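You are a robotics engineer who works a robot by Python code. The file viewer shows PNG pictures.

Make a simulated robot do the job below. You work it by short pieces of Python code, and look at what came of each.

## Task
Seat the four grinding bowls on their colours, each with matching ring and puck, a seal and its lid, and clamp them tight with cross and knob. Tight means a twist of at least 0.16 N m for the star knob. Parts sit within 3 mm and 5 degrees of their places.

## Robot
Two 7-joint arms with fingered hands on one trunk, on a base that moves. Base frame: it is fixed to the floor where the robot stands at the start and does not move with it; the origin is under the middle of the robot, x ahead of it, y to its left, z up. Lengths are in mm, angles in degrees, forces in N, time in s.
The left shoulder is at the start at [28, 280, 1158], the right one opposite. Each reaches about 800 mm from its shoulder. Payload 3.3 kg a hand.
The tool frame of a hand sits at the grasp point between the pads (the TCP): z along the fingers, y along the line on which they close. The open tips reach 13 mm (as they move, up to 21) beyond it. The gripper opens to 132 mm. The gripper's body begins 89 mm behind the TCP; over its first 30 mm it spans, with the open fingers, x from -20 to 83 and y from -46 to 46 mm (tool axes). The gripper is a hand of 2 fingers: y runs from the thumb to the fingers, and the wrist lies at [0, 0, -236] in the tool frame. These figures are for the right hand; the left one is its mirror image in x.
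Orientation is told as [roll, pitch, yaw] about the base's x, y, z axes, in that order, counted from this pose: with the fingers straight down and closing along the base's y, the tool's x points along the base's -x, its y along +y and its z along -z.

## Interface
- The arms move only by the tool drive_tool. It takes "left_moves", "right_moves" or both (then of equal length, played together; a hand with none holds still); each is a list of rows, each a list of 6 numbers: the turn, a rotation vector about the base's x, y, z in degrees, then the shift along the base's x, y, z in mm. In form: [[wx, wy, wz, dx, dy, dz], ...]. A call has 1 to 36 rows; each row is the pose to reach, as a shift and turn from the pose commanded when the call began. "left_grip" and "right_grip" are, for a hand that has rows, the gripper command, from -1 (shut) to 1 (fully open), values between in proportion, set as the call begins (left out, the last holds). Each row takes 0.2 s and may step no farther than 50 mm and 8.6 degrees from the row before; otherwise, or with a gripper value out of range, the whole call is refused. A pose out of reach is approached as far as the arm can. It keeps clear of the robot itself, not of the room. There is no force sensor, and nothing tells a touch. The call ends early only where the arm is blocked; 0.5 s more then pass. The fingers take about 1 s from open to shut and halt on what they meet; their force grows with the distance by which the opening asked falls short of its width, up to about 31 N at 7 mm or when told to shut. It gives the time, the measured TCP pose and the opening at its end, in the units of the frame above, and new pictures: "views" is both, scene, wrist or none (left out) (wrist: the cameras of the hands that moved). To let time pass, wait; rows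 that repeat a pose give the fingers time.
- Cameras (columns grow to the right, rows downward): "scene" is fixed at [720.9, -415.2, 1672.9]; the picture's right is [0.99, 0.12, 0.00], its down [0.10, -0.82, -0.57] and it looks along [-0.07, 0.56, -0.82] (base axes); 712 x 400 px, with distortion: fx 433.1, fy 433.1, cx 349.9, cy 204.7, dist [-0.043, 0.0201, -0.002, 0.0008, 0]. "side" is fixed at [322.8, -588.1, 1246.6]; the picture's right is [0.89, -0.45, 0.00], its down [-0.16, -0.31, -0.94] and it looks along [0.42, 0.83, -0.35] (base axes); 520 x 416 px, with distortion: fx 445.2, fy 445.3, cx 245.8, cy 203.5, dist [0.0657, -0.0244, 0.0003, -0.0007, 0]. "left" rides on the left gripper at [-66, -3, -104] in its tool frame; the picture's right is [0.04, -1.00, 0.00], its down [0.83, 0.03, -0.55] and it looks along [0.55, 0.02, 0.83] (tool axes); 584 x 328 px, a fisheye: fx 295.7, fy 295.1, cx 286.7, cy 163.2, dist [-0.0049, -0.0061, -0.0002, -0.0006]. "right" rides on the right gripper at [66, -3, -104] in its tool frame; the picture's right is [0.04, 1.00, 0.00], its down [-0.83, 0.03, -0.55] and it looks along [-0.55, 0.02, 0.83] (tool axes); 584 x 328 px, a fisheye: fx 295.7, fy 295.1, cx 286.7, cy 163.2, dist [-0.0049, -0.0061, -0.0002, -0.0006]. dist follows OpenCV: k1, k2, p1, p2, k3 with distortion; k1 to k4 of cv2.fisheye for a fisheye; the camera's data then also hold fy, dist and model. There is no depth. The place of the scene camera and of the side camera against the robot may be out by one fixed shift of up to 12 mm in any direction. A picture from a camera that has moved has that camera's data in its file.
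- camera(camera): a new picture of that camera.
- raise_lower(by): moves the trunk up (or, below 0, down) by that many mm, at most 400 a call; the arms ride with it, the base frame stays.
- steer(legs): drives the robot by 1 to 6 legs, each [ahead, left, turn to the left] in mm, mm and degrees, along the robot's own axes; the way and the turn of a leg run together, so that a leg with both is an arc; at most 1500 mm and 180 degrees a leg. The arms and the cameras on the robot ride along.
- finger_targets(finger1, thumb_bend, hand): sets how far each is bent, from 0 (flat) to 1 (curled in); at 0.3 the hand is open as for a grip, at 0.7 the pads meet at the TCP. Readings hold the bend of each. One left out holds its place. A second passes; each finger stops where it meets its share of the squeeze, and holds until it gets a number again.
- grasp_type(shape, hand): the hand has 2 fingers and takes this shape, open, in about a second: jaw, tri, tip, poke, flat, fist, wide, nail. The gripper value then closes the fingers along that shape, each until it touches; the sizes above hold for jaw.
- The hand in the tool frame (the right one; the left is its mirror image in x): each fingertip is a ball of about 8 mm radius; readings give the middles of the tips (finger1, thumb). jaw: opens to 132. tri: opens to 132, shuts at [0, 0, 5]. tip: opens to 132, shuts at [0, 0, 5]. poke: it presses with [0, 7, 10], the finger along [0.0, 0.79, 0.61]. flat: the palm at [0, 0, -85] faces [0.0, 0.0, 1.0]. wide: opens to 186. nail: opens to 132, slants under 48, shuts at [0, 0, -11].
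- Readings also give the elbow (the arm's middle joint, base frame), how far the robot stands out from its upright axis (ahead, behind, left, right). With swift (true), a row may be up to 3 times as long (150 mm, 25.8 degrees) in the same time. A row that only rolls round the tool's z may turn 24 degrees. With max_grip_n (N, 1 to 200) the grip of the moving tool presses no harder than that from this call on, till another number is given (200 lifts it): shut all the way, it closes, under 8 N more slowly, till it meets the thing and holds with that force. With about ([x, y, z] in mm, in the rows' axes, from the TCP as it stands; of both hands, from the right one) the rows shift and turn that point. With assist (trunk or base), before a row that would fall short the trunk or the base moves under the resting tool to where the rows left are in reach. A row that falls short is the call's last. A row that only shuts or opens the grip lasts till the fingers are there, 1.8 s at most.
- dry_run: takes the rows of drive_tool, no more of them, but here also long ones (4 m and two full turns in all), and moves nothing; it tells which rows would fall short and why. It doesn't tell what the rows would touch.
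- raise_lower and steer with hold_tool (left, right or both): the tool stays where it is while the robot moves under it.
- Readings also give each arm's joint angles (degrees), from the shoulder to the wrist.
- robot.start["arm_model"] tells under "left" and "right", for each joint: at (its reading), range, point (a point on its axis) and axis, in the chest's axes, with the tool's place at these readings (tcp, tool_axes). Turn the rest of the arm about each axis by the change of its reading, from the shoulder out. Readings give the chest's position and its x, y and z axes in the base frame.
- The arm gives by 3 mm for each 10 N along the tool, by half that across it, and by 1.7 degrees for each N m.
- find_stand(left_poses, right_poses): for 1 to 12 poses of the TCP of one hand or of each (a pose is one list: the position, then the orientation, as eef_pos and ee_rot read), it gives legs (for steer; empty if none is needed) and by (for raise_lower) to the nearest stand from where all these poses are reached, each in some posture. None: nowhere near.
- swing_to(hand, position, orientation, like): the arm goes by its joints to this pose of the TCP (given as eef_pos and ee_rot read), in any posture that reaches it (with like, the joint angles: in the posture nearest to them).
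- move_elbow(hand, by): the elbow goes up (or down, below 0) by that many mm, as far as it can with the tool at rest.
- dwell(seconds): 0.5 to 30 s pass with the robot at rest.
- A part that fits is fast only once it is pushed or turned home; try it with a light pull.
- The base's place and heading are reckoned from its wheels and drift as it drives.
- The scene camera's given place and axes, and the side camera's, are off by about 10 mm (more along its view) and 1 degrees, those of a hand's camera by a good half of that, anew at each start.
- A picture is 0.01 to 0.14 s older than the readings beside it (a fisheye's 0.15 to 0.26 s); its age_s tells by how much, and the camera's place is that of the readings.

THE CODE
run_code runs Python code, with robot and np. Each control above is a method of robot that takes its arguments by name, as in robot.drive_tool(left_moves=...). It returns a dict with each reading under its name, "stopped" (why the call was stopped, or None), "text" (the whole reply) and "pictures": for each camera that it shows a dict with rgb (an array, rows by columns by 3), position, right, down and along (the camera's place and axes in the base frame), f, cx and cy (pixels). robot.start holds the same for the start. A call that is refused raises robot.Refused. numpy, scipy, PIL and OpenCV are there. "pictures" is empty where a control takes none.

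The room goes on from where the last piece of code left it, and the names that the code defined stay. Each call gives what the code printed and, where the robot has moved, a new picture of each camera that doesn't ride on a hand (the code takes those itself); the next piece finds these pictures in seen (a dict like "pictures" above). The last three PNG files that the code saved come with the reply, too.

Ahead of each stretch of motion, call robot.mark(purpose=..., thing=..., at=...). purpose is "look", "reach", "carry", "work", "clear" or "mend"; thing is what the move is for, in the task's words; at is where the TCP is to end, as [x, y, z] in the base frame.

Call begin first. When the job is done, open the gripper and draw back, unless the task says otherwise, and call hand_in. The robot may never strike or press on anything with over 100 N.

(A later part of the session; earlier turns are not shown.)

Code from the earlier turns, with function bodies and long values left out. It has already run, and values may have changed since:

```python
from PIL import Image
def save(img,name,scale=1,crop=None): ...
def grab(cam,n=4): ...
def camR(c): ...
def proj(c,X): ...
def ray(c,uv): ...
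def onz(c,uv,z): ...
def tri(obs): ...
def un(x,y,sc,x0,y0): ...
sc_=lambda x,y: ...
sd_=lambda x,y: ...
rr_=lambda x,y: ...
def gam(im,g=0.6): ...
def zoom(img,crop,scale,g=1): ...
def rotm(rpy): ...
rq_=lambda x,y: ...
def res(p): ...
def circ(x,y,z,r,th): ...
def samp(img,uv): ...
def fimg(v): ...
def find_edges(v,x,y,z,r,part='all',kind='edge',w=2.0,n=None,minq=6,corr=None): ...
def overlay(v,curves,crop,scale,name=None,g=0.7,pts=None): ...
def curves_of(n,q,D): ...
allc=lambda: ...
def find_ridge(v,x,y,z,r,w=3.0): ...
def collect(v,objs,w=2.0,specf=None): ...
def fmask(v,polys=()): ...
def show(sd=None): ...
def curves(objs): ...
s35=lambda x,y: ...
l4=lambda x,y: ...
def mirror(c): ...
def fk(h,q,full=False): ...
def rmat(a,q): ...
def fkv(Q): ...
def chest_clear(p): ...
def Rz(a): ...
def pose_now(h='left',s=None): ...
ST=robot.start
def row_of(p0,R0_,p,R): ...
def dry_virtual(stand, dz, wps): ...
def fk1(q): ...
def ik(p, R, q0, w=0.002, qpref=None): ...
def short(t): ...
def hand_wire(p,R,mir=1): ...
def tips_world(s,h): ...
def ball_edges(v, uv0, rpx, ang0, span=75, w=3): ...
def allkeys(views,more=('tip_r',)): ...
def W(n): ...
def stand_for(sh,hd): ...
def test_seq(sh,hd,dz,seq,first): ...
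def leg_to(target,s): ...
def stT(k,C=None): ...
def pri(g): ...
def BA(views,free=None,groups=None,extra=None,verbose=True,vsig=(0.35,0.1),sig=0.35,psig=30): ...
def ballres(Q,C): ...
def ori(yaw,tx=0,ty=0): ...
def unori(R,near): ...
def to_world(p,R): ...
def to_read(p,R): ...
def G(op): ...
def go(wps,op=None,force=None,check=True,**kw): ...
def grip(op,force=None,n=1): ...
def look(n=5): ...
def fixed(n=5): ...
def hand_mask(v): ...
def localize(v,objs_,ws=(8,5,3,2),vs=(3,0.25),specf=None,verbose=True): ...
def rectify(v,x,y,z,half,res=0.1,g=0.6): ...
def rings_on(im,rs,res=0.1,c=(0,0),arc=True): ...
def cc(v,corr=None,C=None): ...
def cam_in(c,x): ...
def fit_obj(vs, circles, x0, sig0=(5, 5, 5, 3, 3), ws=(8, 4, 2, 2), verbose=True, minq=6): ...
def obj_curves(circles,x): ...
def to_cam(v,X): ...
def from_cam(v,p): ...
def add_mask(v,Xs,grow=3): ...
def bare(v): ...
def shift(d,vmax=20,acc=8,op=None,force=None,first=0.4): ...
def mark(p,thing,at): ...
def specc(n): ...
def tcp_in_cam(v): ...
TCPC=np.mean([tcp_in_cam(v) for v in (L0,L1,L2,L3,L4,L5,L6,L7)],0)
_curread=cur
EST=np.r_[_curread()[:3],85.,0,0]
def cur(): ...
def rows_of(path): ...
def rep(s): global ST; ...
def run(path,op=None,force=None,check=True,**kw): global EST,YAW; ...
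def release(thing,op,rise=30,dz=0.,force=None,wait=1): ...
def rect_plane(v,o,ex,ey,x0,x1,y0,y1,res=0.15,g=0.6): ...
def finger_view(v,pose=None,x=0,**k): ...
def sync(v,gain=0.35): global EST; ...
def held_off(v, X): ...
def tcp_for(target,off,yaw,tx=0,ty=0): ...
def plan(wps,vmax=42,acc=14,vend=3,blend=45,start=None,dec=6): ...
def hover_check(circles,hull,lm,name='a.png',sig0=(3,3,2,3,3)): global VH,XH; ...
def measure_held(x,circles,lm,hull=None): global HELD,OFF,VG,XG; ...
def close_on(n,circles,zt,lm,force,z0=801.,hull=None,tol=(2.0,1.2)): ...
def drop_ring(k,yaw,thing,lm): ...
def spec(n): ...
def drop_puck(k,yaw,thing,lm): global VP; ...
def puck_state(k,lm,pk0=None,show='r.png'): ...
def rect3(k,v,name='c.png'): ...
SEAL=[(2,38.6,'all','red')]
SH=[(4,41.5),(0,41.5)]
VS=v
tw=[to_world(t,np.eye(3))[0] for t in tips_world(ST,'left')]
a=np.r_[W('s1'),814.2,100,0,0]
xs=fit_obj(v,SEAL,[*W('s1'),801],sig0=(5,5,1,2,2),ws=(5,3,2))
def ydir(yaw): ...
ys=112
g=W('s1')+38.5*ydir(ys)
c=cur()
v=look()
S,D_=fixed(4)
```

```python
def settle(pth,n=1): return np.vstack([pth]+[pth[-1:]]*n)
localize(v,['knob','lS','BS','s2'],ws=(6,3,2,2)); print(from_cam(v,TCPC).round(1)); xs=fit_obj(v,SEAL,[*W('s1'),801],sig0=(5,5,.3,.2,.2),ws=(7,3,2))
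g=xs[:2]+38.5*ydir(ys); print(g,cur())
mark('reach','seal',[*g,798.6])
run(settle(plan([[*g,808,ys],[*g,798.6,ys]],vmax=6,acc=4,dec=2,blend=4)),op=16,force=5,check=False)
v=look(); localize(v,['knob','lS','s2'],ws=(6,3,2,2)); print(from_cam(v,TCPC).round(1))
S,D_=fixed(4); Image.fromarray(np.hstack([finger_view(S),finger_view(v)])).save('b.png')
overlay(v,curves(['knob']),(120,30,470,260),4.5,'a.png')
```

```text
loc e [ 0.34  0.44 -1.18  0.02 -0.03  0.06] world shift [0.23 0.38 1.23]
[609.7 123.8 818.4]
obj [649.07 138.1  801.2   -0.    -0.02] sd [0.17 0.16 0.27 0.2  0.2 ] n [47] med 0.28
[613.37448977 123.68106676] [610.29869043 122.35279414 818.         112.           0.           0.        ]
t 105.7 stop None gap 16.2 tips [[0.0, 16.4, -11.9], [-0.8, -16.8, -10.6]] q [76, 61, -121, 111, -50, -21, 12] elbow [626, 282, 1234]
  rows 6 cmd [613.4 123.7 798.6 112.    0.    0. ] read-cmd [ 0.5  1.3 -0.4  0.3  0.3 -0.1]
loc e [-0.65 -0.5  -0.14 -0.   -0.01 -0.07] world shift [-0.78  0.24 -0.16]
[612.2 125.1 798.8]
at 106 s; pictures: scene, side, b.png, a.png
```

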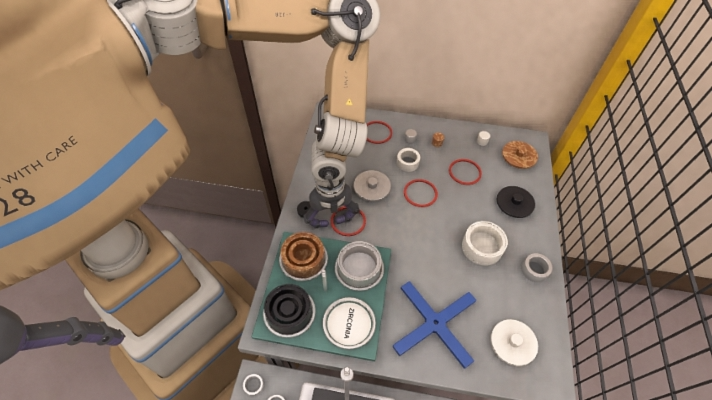

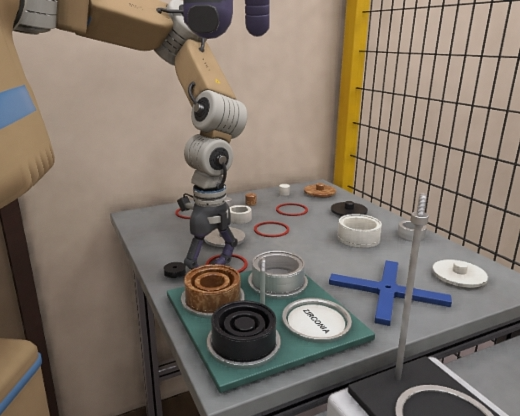

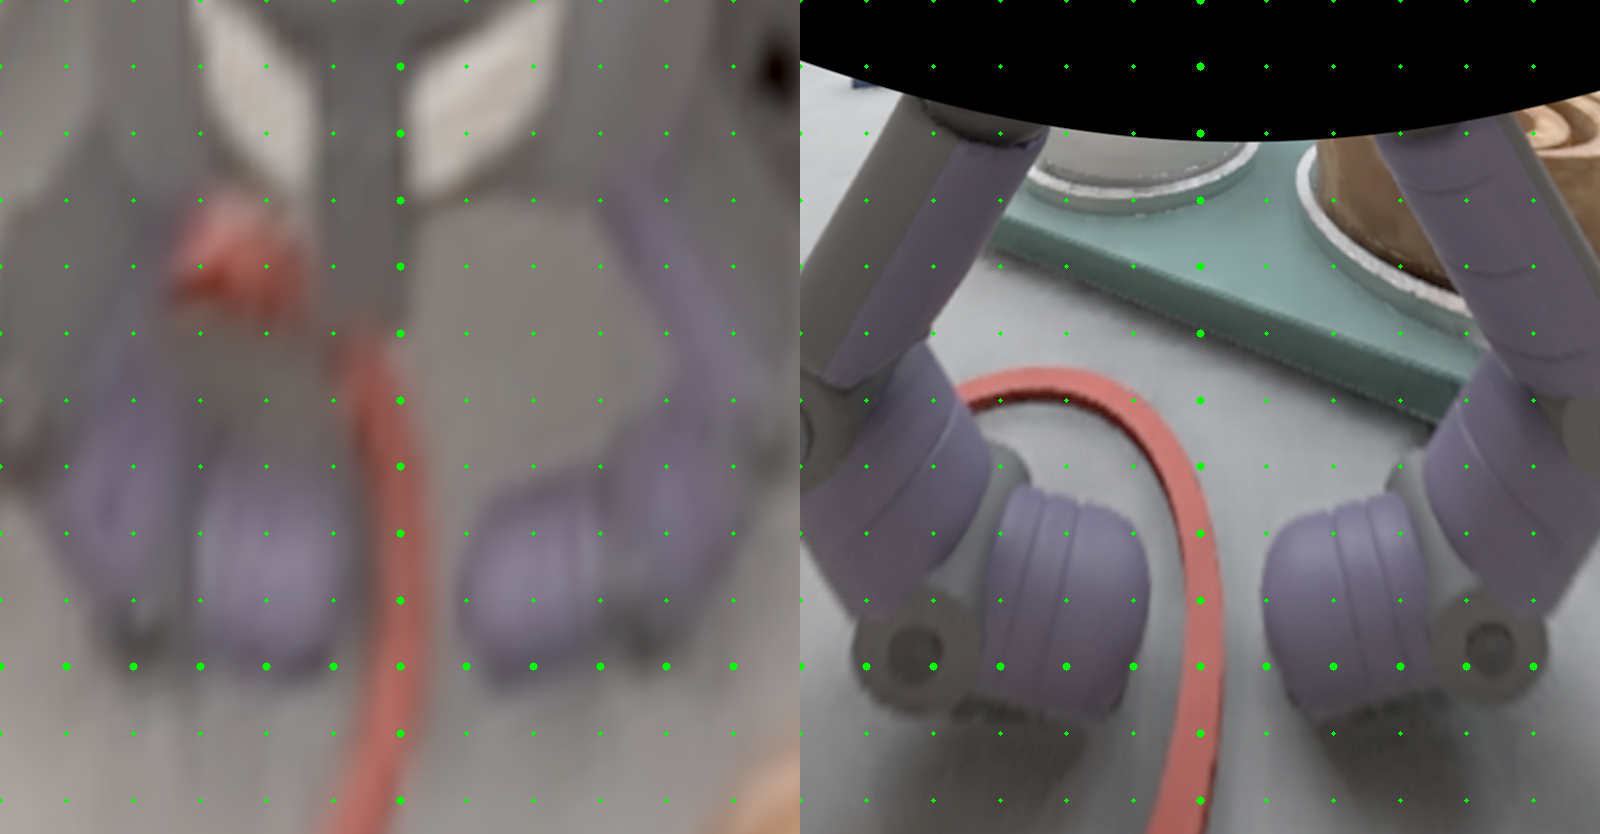

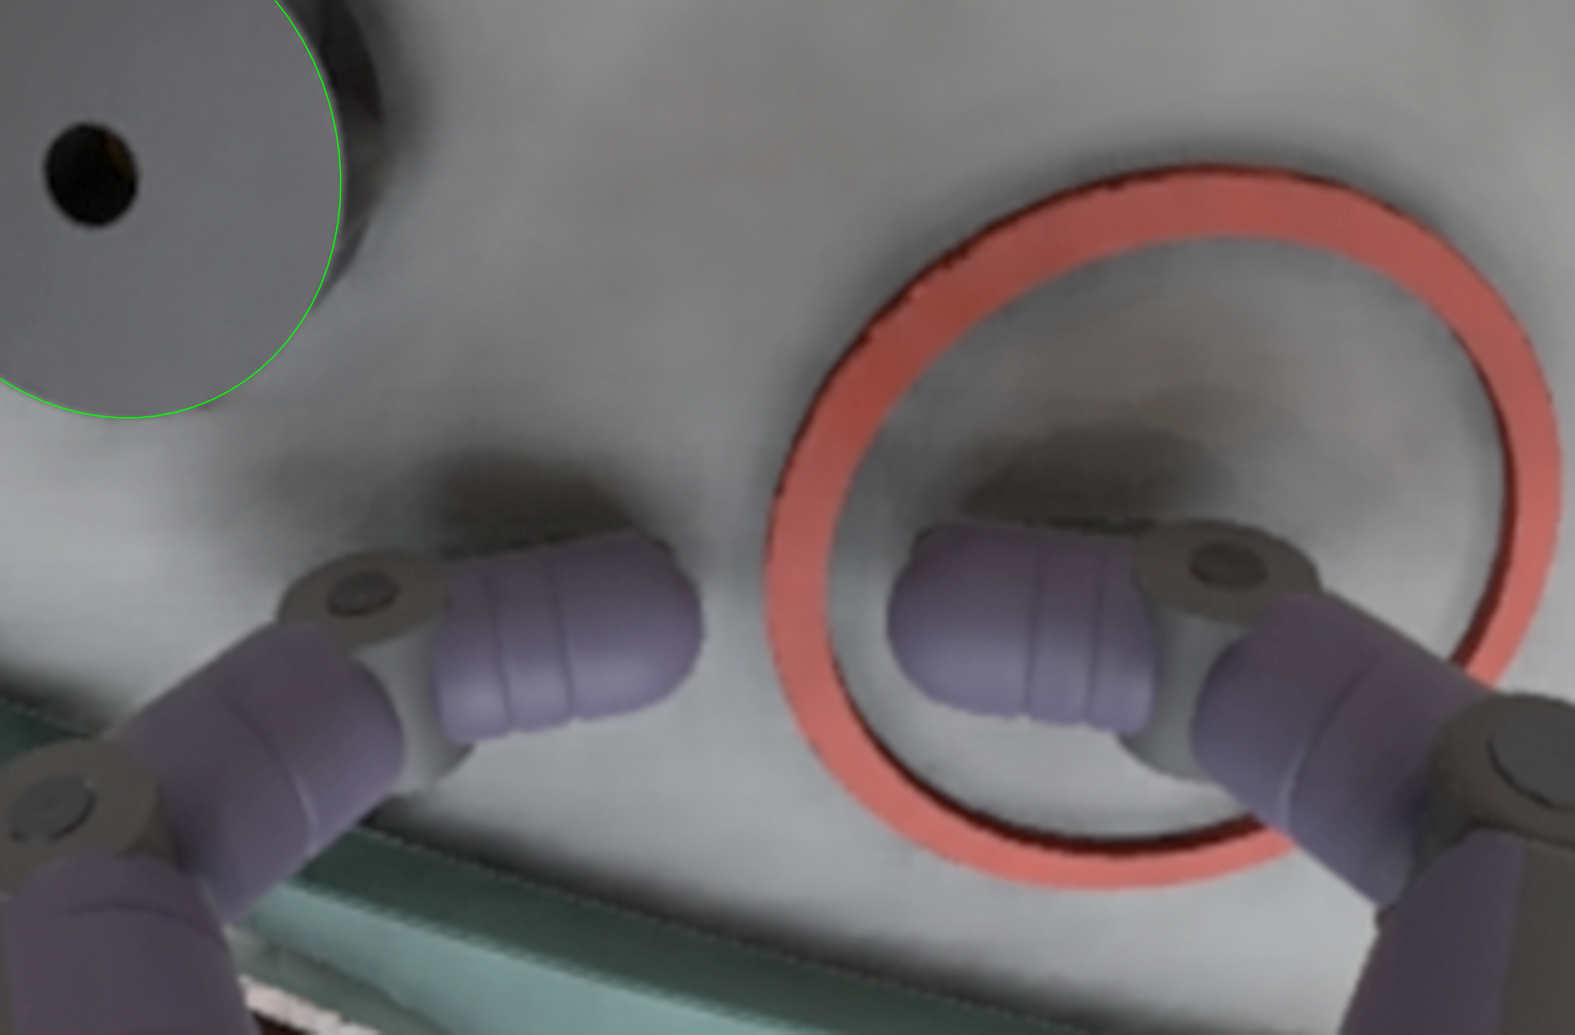

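```python
c=cur(); c[2]-=1.6; run(np.array([c]),check=False); grip(0,force=5)
v=look(); localize(v,['knob','lS','s2'],ws=(6,3,2,2)); print(from_cam(v,TCPC).round(1)); x0=fit_obj(v,SEAL,xs,sig0=(5,5,2,3,3),ws=(7,3,2))
Image.fromarray(finger_view(v)).save('b.png')
mark('carry','seal',[*(W('BN')+38.5*ydir(ys)),856])
c=cur(); run(np.array([c+[0,0,8,0,0,0],c+[0,0,16,0,0,0],c+[0,0,22,0,0,0],c+[0,0,22,0,0,0]]),check=False)
v=look(); localize(v,['knob','lS','s2'],ws=(6,3,2,2)); print(from_cam(v,TCPC).round(1)); x1=fit_obj(v,SEAL,x0+[0,0,19,0,0],sig0=(5,5,8,15,15),ws=(16,8,4,2))
overlay(v,curves(['knob'])+obj_curves(SEAL,x1),(120,30,470,260),4.5,'a.png')
```

```text
t 106.3 stop None gap 16.2 tips [[0.0, 16.4, -11.9], [-0.8, -16.8, -10.6]] q [76, 61, -121, 111, -50, -21, 12] elbow [624, 280, 1234]
  rows 1 cmd [613.4 123.7 797.  112.    0.    0. ] read-cmd [ 0.1 -0.1 -1.1  0.3  0.3 -0.1]
t 107.0 stop None gap 2.8 tips [[-0.1, 8.3, -11.2], [0.5, -9.9, -11.6]] q [76, 61, -121, 111, -50, -21, 12] elbow [624, 280, 1234]
loc e [ 0.46 -1.18 -1.64 -0.02 -0.02 -0.1 ] world shift [-0.21  1.92  0.73]
[611.8 124.8 796.5]
obj [648.29 137.35 801.25  -0.04   0.17] sd [0.58 0.2  1.32 1.36 0.96] n [33] med 0.06
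t 108.0 stop None gap 0.0 tips [[0.6, 7.1, -11.4], [0.5, -9.9, -11.6]] q [79, 63, -120, 114, -55, -20, 14] elbow [621, 288, 1240]
  rows 4 cmd [613.4 123.7 819.  112.    0.    0. ] read-cmd [ 2.2 -0.1 -0.4  0.3  0.2 -0.2]
loc e [-0.51 -2.47  0.15 -0.02  0.    0.24] world shift [-1.15  1.69 -1.49]
[613.5 125.9 817.1]
obj [649.31 141.47 816.53  -3.16   6.44] sd [0.84 0.23 1.96 1.23 1.24] n [37] med 0.06
at 108 s; pictures: scene, side, b.png, a.png
```

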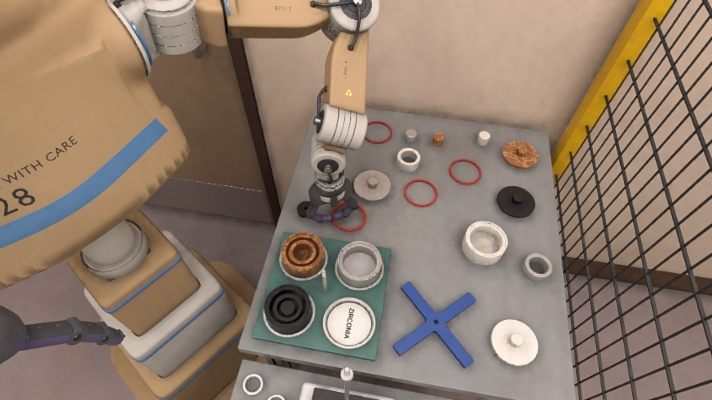

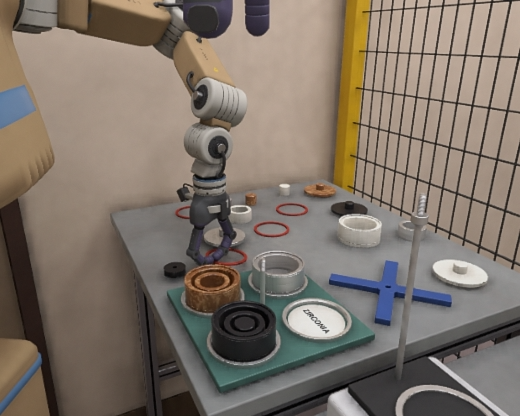

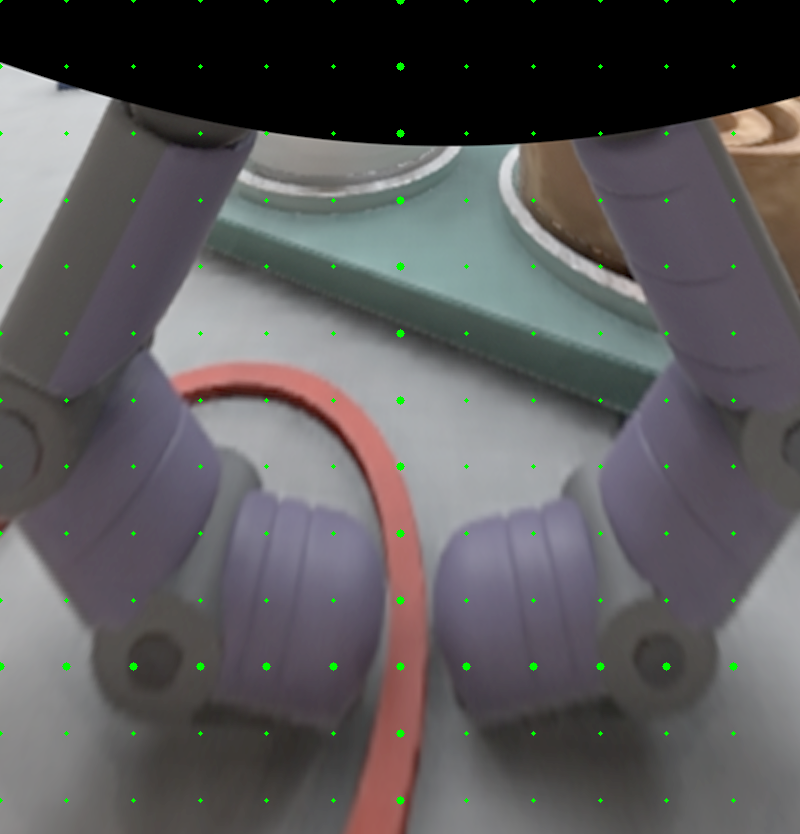

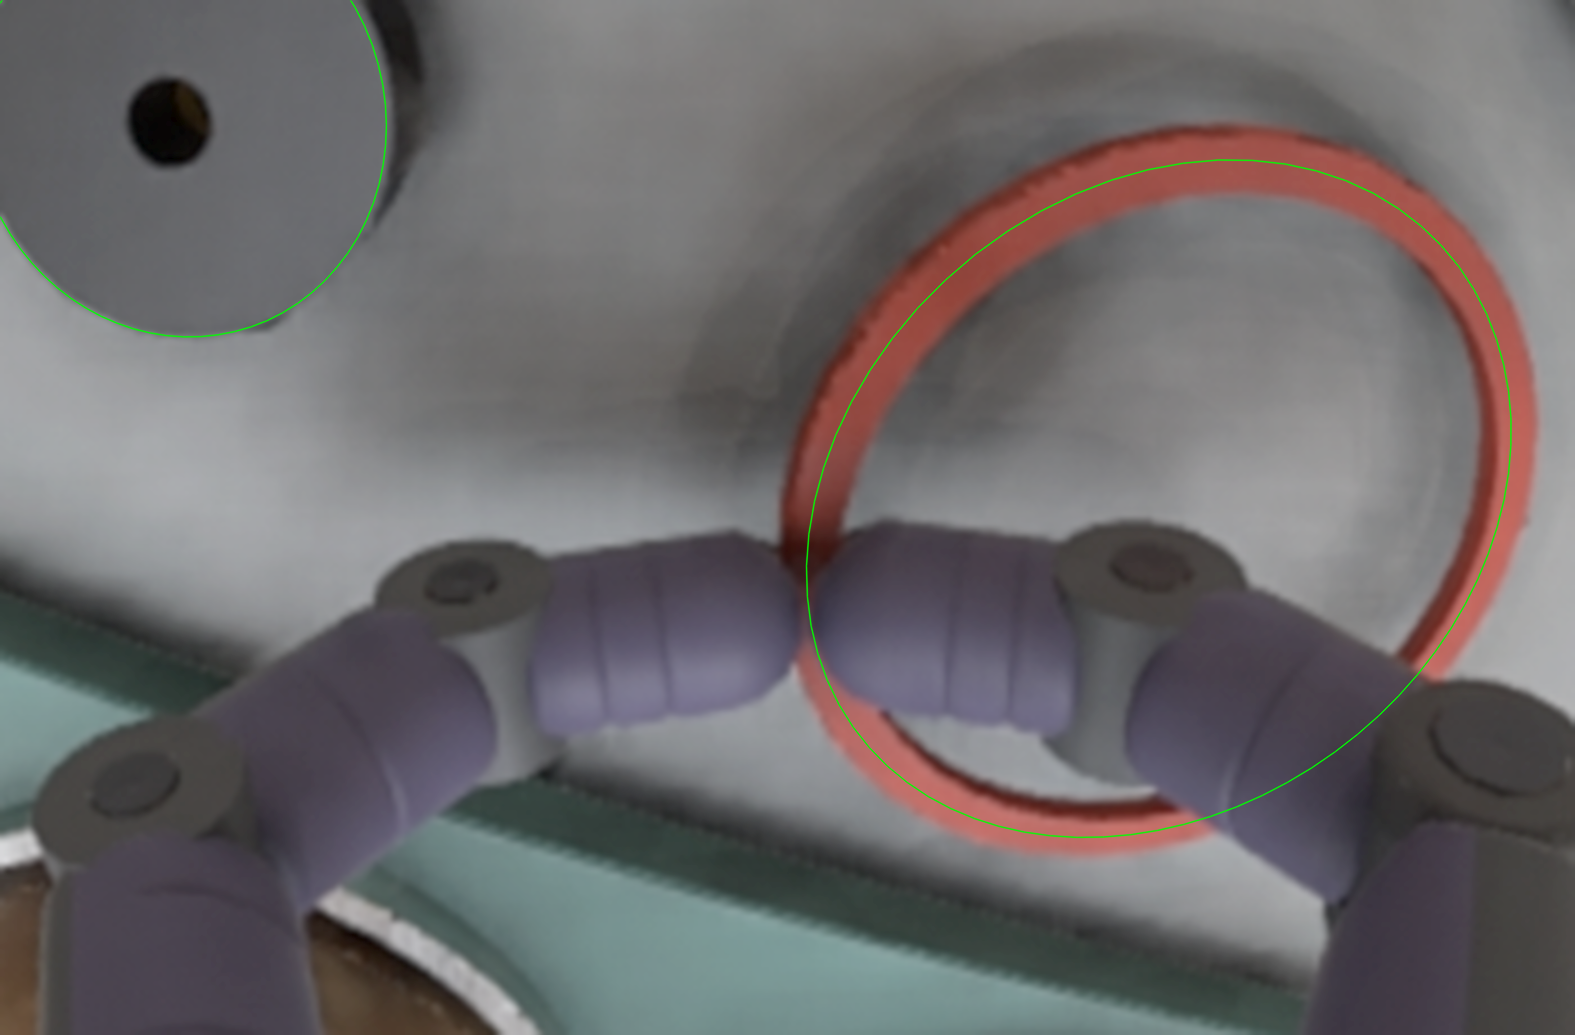

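```python
HELD=to_cam(v,x1[:3]); OFF=held_off(v,x1); print(OFF.round(1))
c=cur(); h=tcp_for([*W('BN'),868],OFF,ys); print(h)
run(settle(plan([[c[0],c[1],885,ys],[535,10,892,ys],[h[0],h[1],888,ys],h],vmax=28,acc=8,dec=4,blend=50)))
def seal_hover(k,lm,x1):
    v=look(); localize(v,lm,ws=(5,3,2,2)); tr=sync(v); S,D_=fixed(6)
    x=np.r_[from_cam(v,HELD),x1[3:]]; print('pred',x.round(1)); x=fit_obj(v,SEAL,x,sig0=(5,5,8,10,10),ws=(12,6,3,2)); x=fit_obj([v,S,D_],SEAL,x,sig0=(5,5,8,10,10),ws=(3,2,2))
    overlay(v,curves(lm)+obj_curves(SEAL,x),(150,0,520,260),4.2,'a.png')
    ims=[]
    for u in(S,D_):
        q=proj(cc(u),[*W('B'+k),860])[0].round().astype(int); ims.append(overlay(u,obj_curves(SEAL,x),(q[0]-45,q[1]-45,q[0]+45,q[1]+35),8.5))
    Image.fromarray(np.hstack(ims)).save('b.png'); return v,x,tr
v,x2,tr=seal_hover('N',['BN','dN','dZ','RN'],x1)
```

```text
[ -1.  -39.1   0.6]
[ 526.84746356 -124.52905529  868.5837583   112.            0.            0.        ]
t 111.7 stop None gap 0.0 tips [[0.6, 7.1, -11.4], [0.5, -9.9, -11.6]] q [86, 13, -111, 101, -69, -9, 55] elbow [615, 34, 1253]
  rows 18 cmd [ 526.8 -124.5  868.6  112.     0.     0. ] read-cmd [ 1.8 -1.4 -0.8  0.4  0.2  0.1]
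loc e [ 0.34  1.07 -2.17 -0.11 -0.1   0.26] world shift [0.22 0.4  2.4 ]
true-est [ 0.4 -0.5  1.6] true [ 527.3 -125.1  870.1]
pred [ 563.1 -109.5  869.4   -3.2    6.4]
obj [ 563.76 -109.67  866.83   -3.03    5.13] sd [0.73 0.25 1.88 1.41 1.27] n [37] med 0.12
obj [ 562.78 -109.48  868.75   -2.93    6.15] sd [0.28 0.16 0.46 0.71 0.51] n [37, 30, 36] med 0.18
at 112 s; pictures: scene, side, a.png, b.png
```

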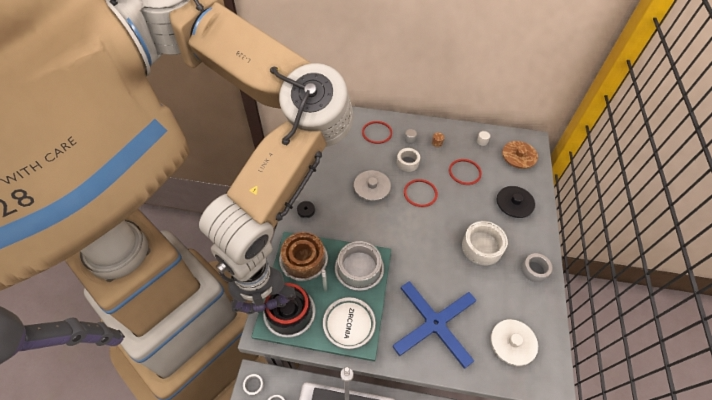

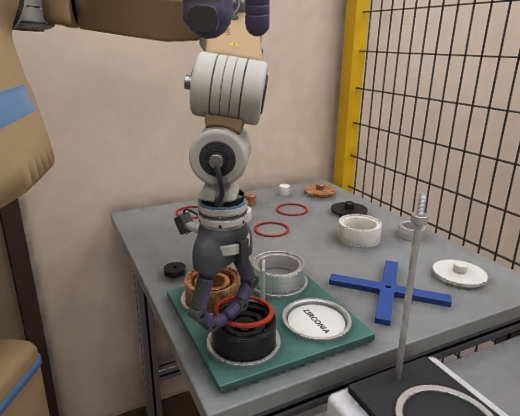

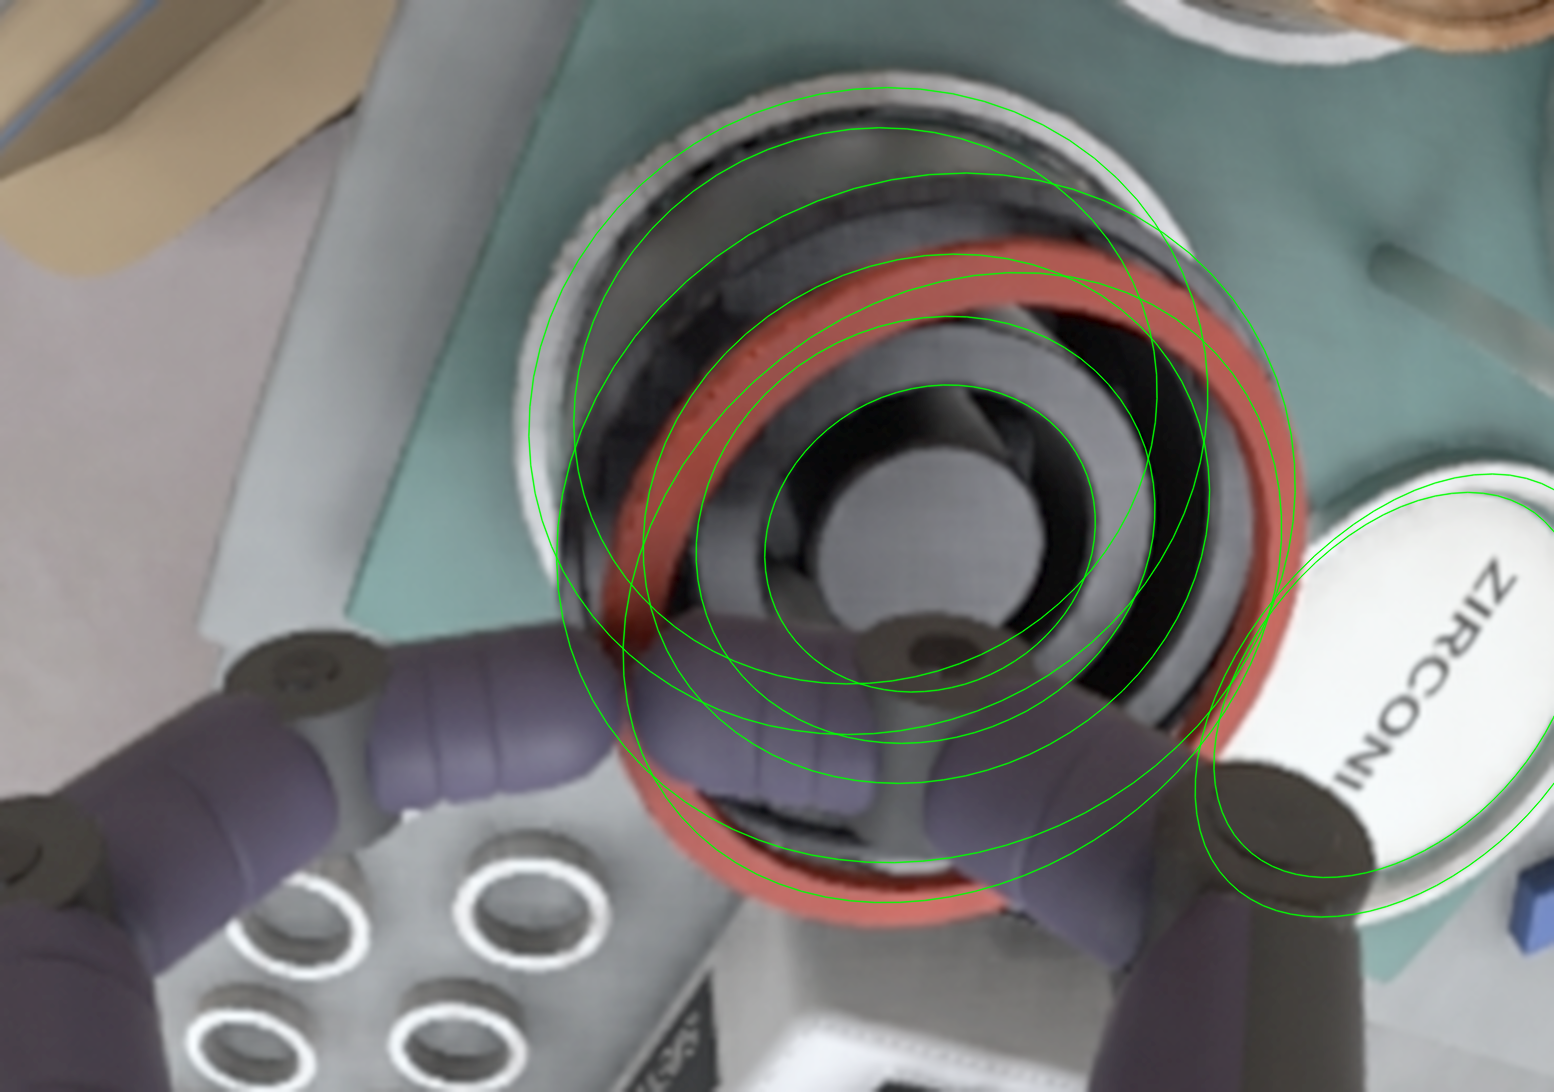

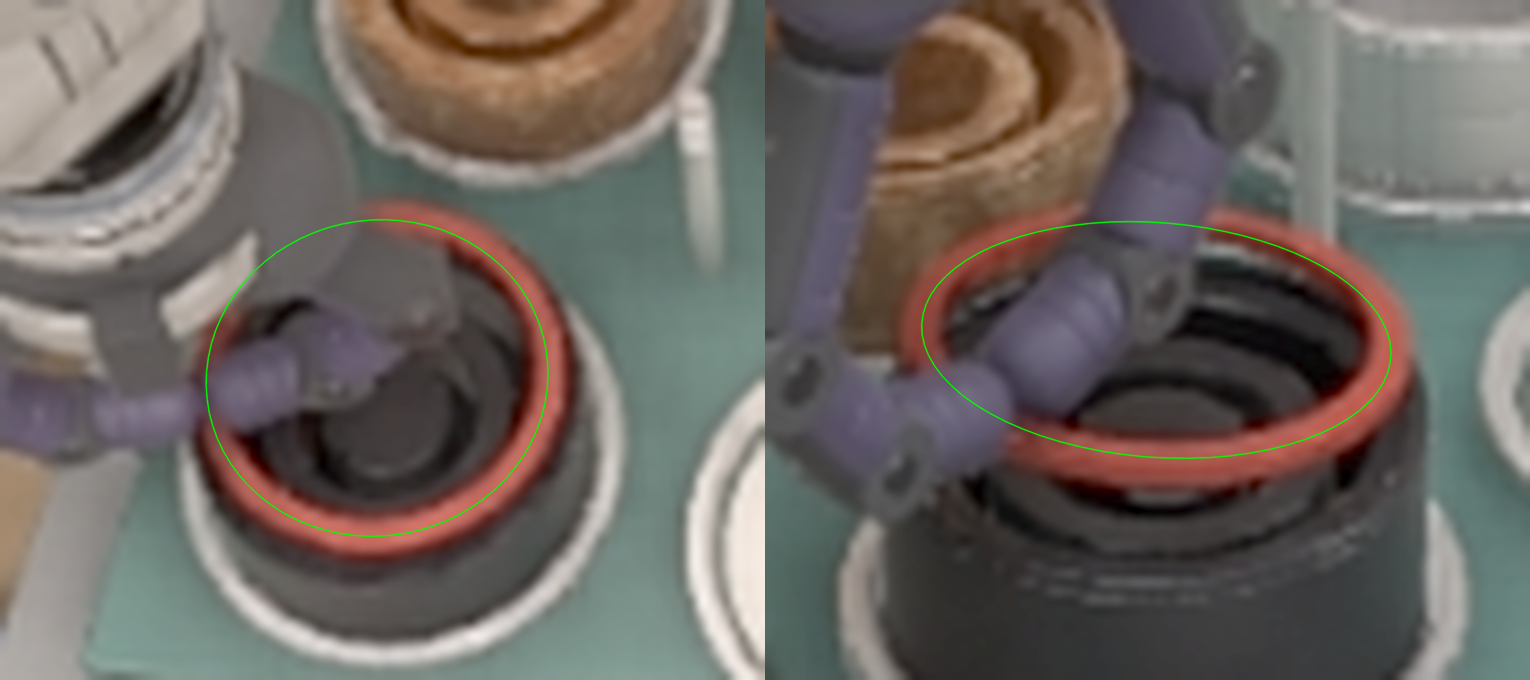

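```python
c=cur(); t=c+[-0.2,0.5,0,0,0,0]; t[2]=853.6
run(settle(plan([t+[0,0,8,0,0,0],t],vmax=6,acc=4,dec=2,blend=3)),check=False)
v,x3,tr=seal_hover('N',['BN','dN','dZ','RN'],np.r_[x2[:3],-1.5,3])
```

```text
t 112.8 stop None gap 0.0 tips [[0.6, 7.1, -11.4], [0.5, -8.9, -11.1]] q [84, 12, -112, 99, -68, -10, 53] elbow [615, 35, 1242]
  rows 5 cmd [ 526.8 -124.2  853.6  112.     0.     0. ] read-cmd [-0.4 -0.3 -0.3  0.3  0.1  0. ]
loc e [ 0.95  0.55 -2.03 -0.04 -0.17  0.16] world shift [0.66 0.94 2.  ]
true-est [-0.3 -0.1  1.6] true [ 526.4 -124.3  855.2]
pred [ 562.3 -108.7  854.6   -1.5    3. ]
obj [ 562.4  -108.65  857.23   -1.84    2.25] sd [0.75 0.21 1.83 1.56 1.25] n [36] med 0.05
obj [ 562.59 -108.68  856.35   -0.78    1.73] sd [0.23 0.16 0.4  0.67 0.56] n [37, 30, 37] med 0.16
at 113 s; pictures: scene, side, a.png, b.png
```

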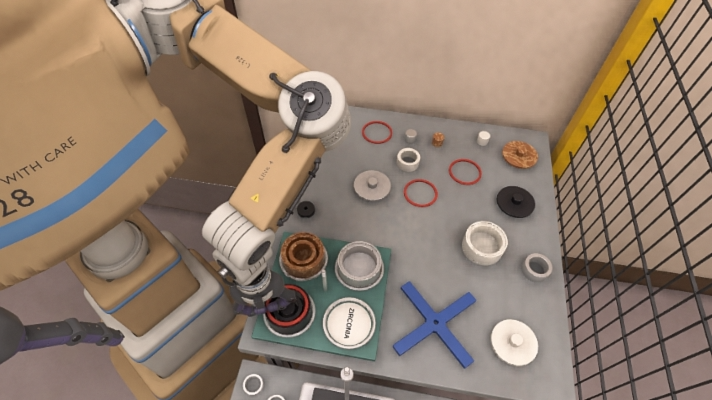

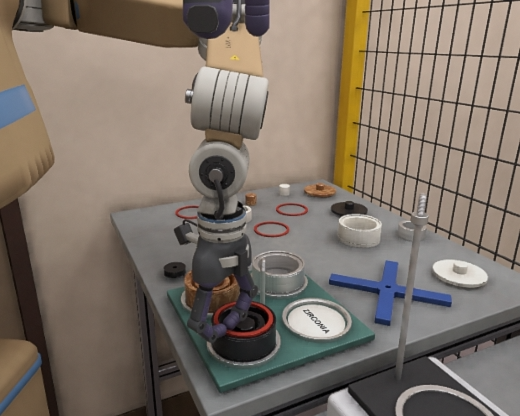

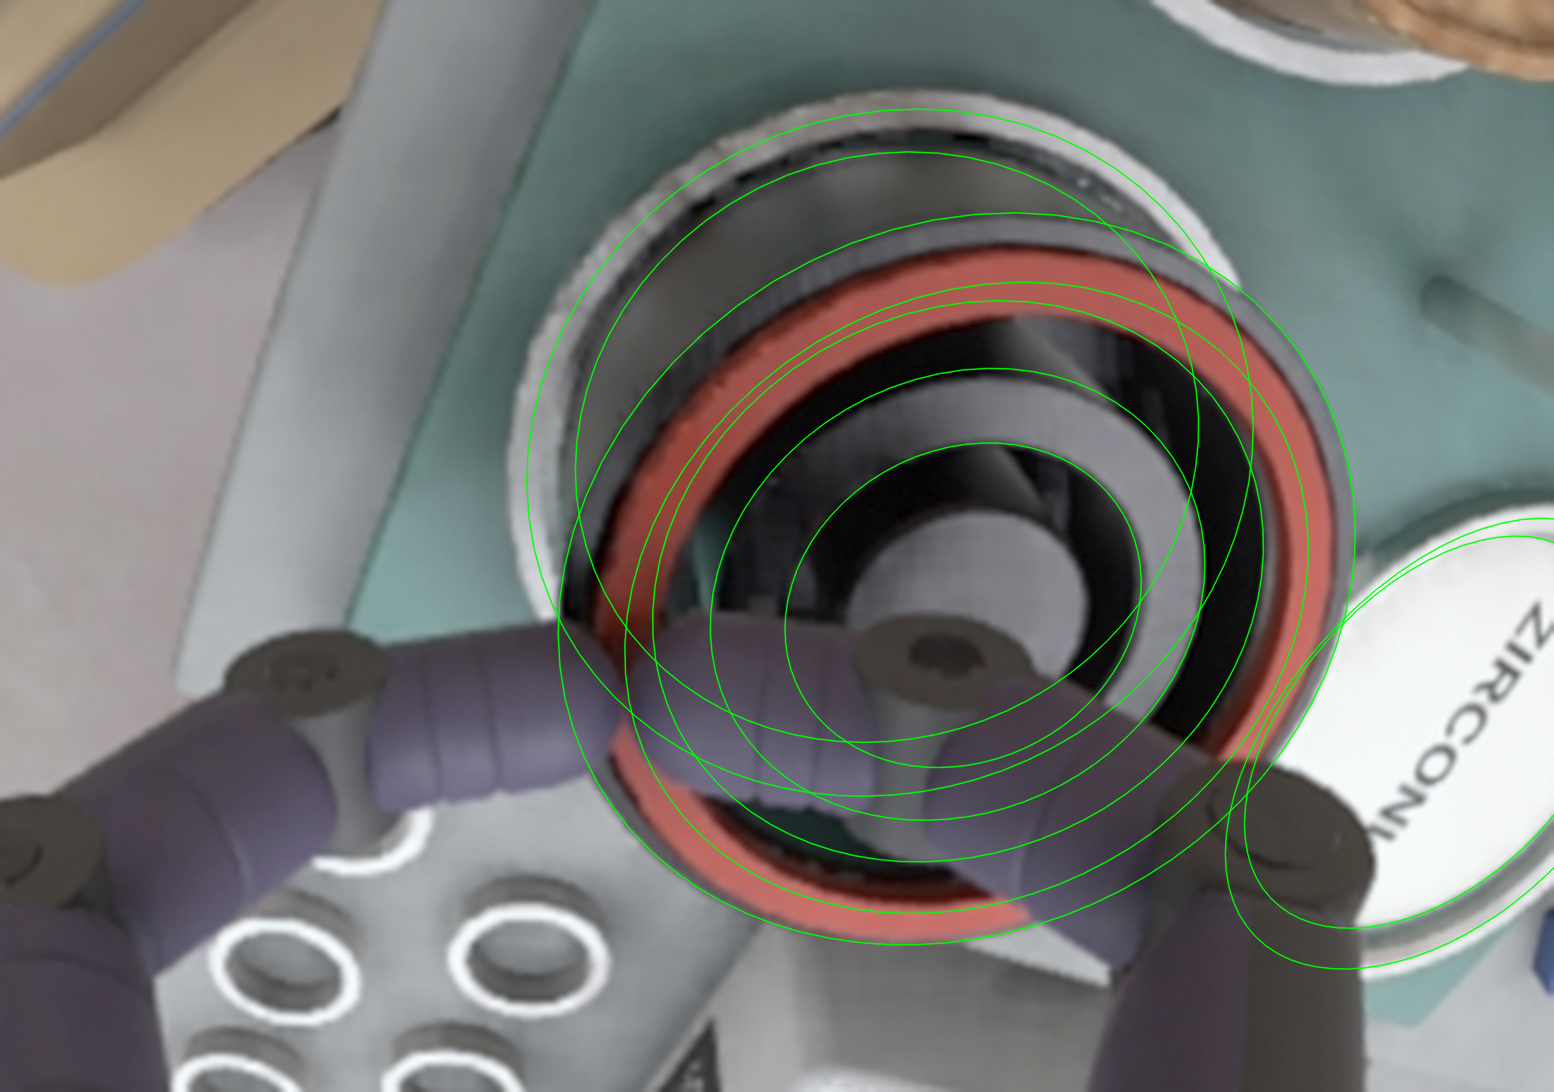

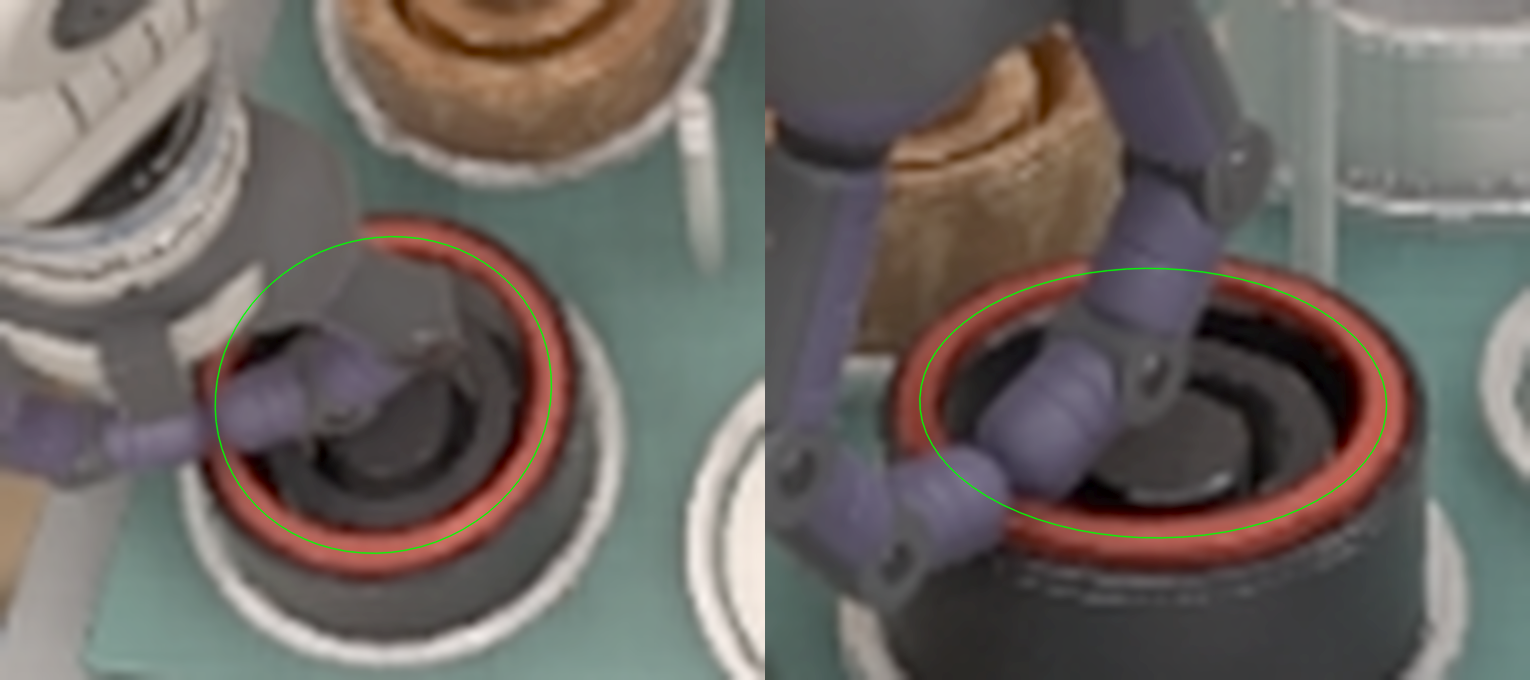

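```python
c=cur(); t=c+[0.1,-0.2,-2.2,0,0,0]; run(np.array([t]),check=False)
release('seal',14,rise=22)
def seal_check(k,lm):
    v=look(); localize(v,lm,ws=(8,5,3,2),vs=(5,.25)); S,D_=fixed(8)
    x=fit_obj([v,S,D_],SEAL,[*W('B'+k),854],sig0=(5,5,4,5,5),ws=(6,3,2,2)); print('bowl',W('B'+k))
    overlay(v,obj_curves(SEAL,x),(130,0,520,260),4,'a.png')
    ims=[]
    for u in(S,D_):
        q=proj(cc(u),[*W('B'+k),860])[0].round().astype(int); ims.append(overlay(u,[],(q[0]-45,q[1]-40,q[0]+45,q[1]+40),8.5))
    Image.fromarray(np.hstack(ims)).save('b.png'); return v,x
v,x4=seal_check('N',['BN','dN','dZ','RN'])
```

```text
t 113.4 stop None gap 0.4 tips [[0.6, 7.1, -11.4], [1.0, -8.5, -12.7]] q [84, 12, -112, 98, -67, -10, 53] elbow [615, 35, 1242]
  rows 1 cmd [ 526.8 -124.5  852.   112.     0.     0. ] read-cmd [-0.1 -0.1  0.8  0.3 -0.  -0. ]
t 115.2 stop None gap 14.9 tips [[-0.2, 15.8, -11.1], [0.5, -16.3, -10.6]] q [86, 13, -111, 101, -70, -9, 55] elbow [614, 41, 1256]
  rows 4 cmd [ 526.8 -124.5  874.   112.     0.     0. ] read-cmd [ 0.6 -1.3 -2.2  0.3 -0.  -0. ]
loc e [-1.02 -2.23  3.13  0.05 -0.26  0.07] world shift [-1.   -0.22 -3.84]
obj [ 562.7  -109.33  855.23    0.      0.68] sd [0.2  0.17 0.34 0.72 0.52] n [44, 31, 34] med 0.19
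bowl [ 562.7 -109. ]
at 115 s; pictures: scene, side, a.png, b.png
```

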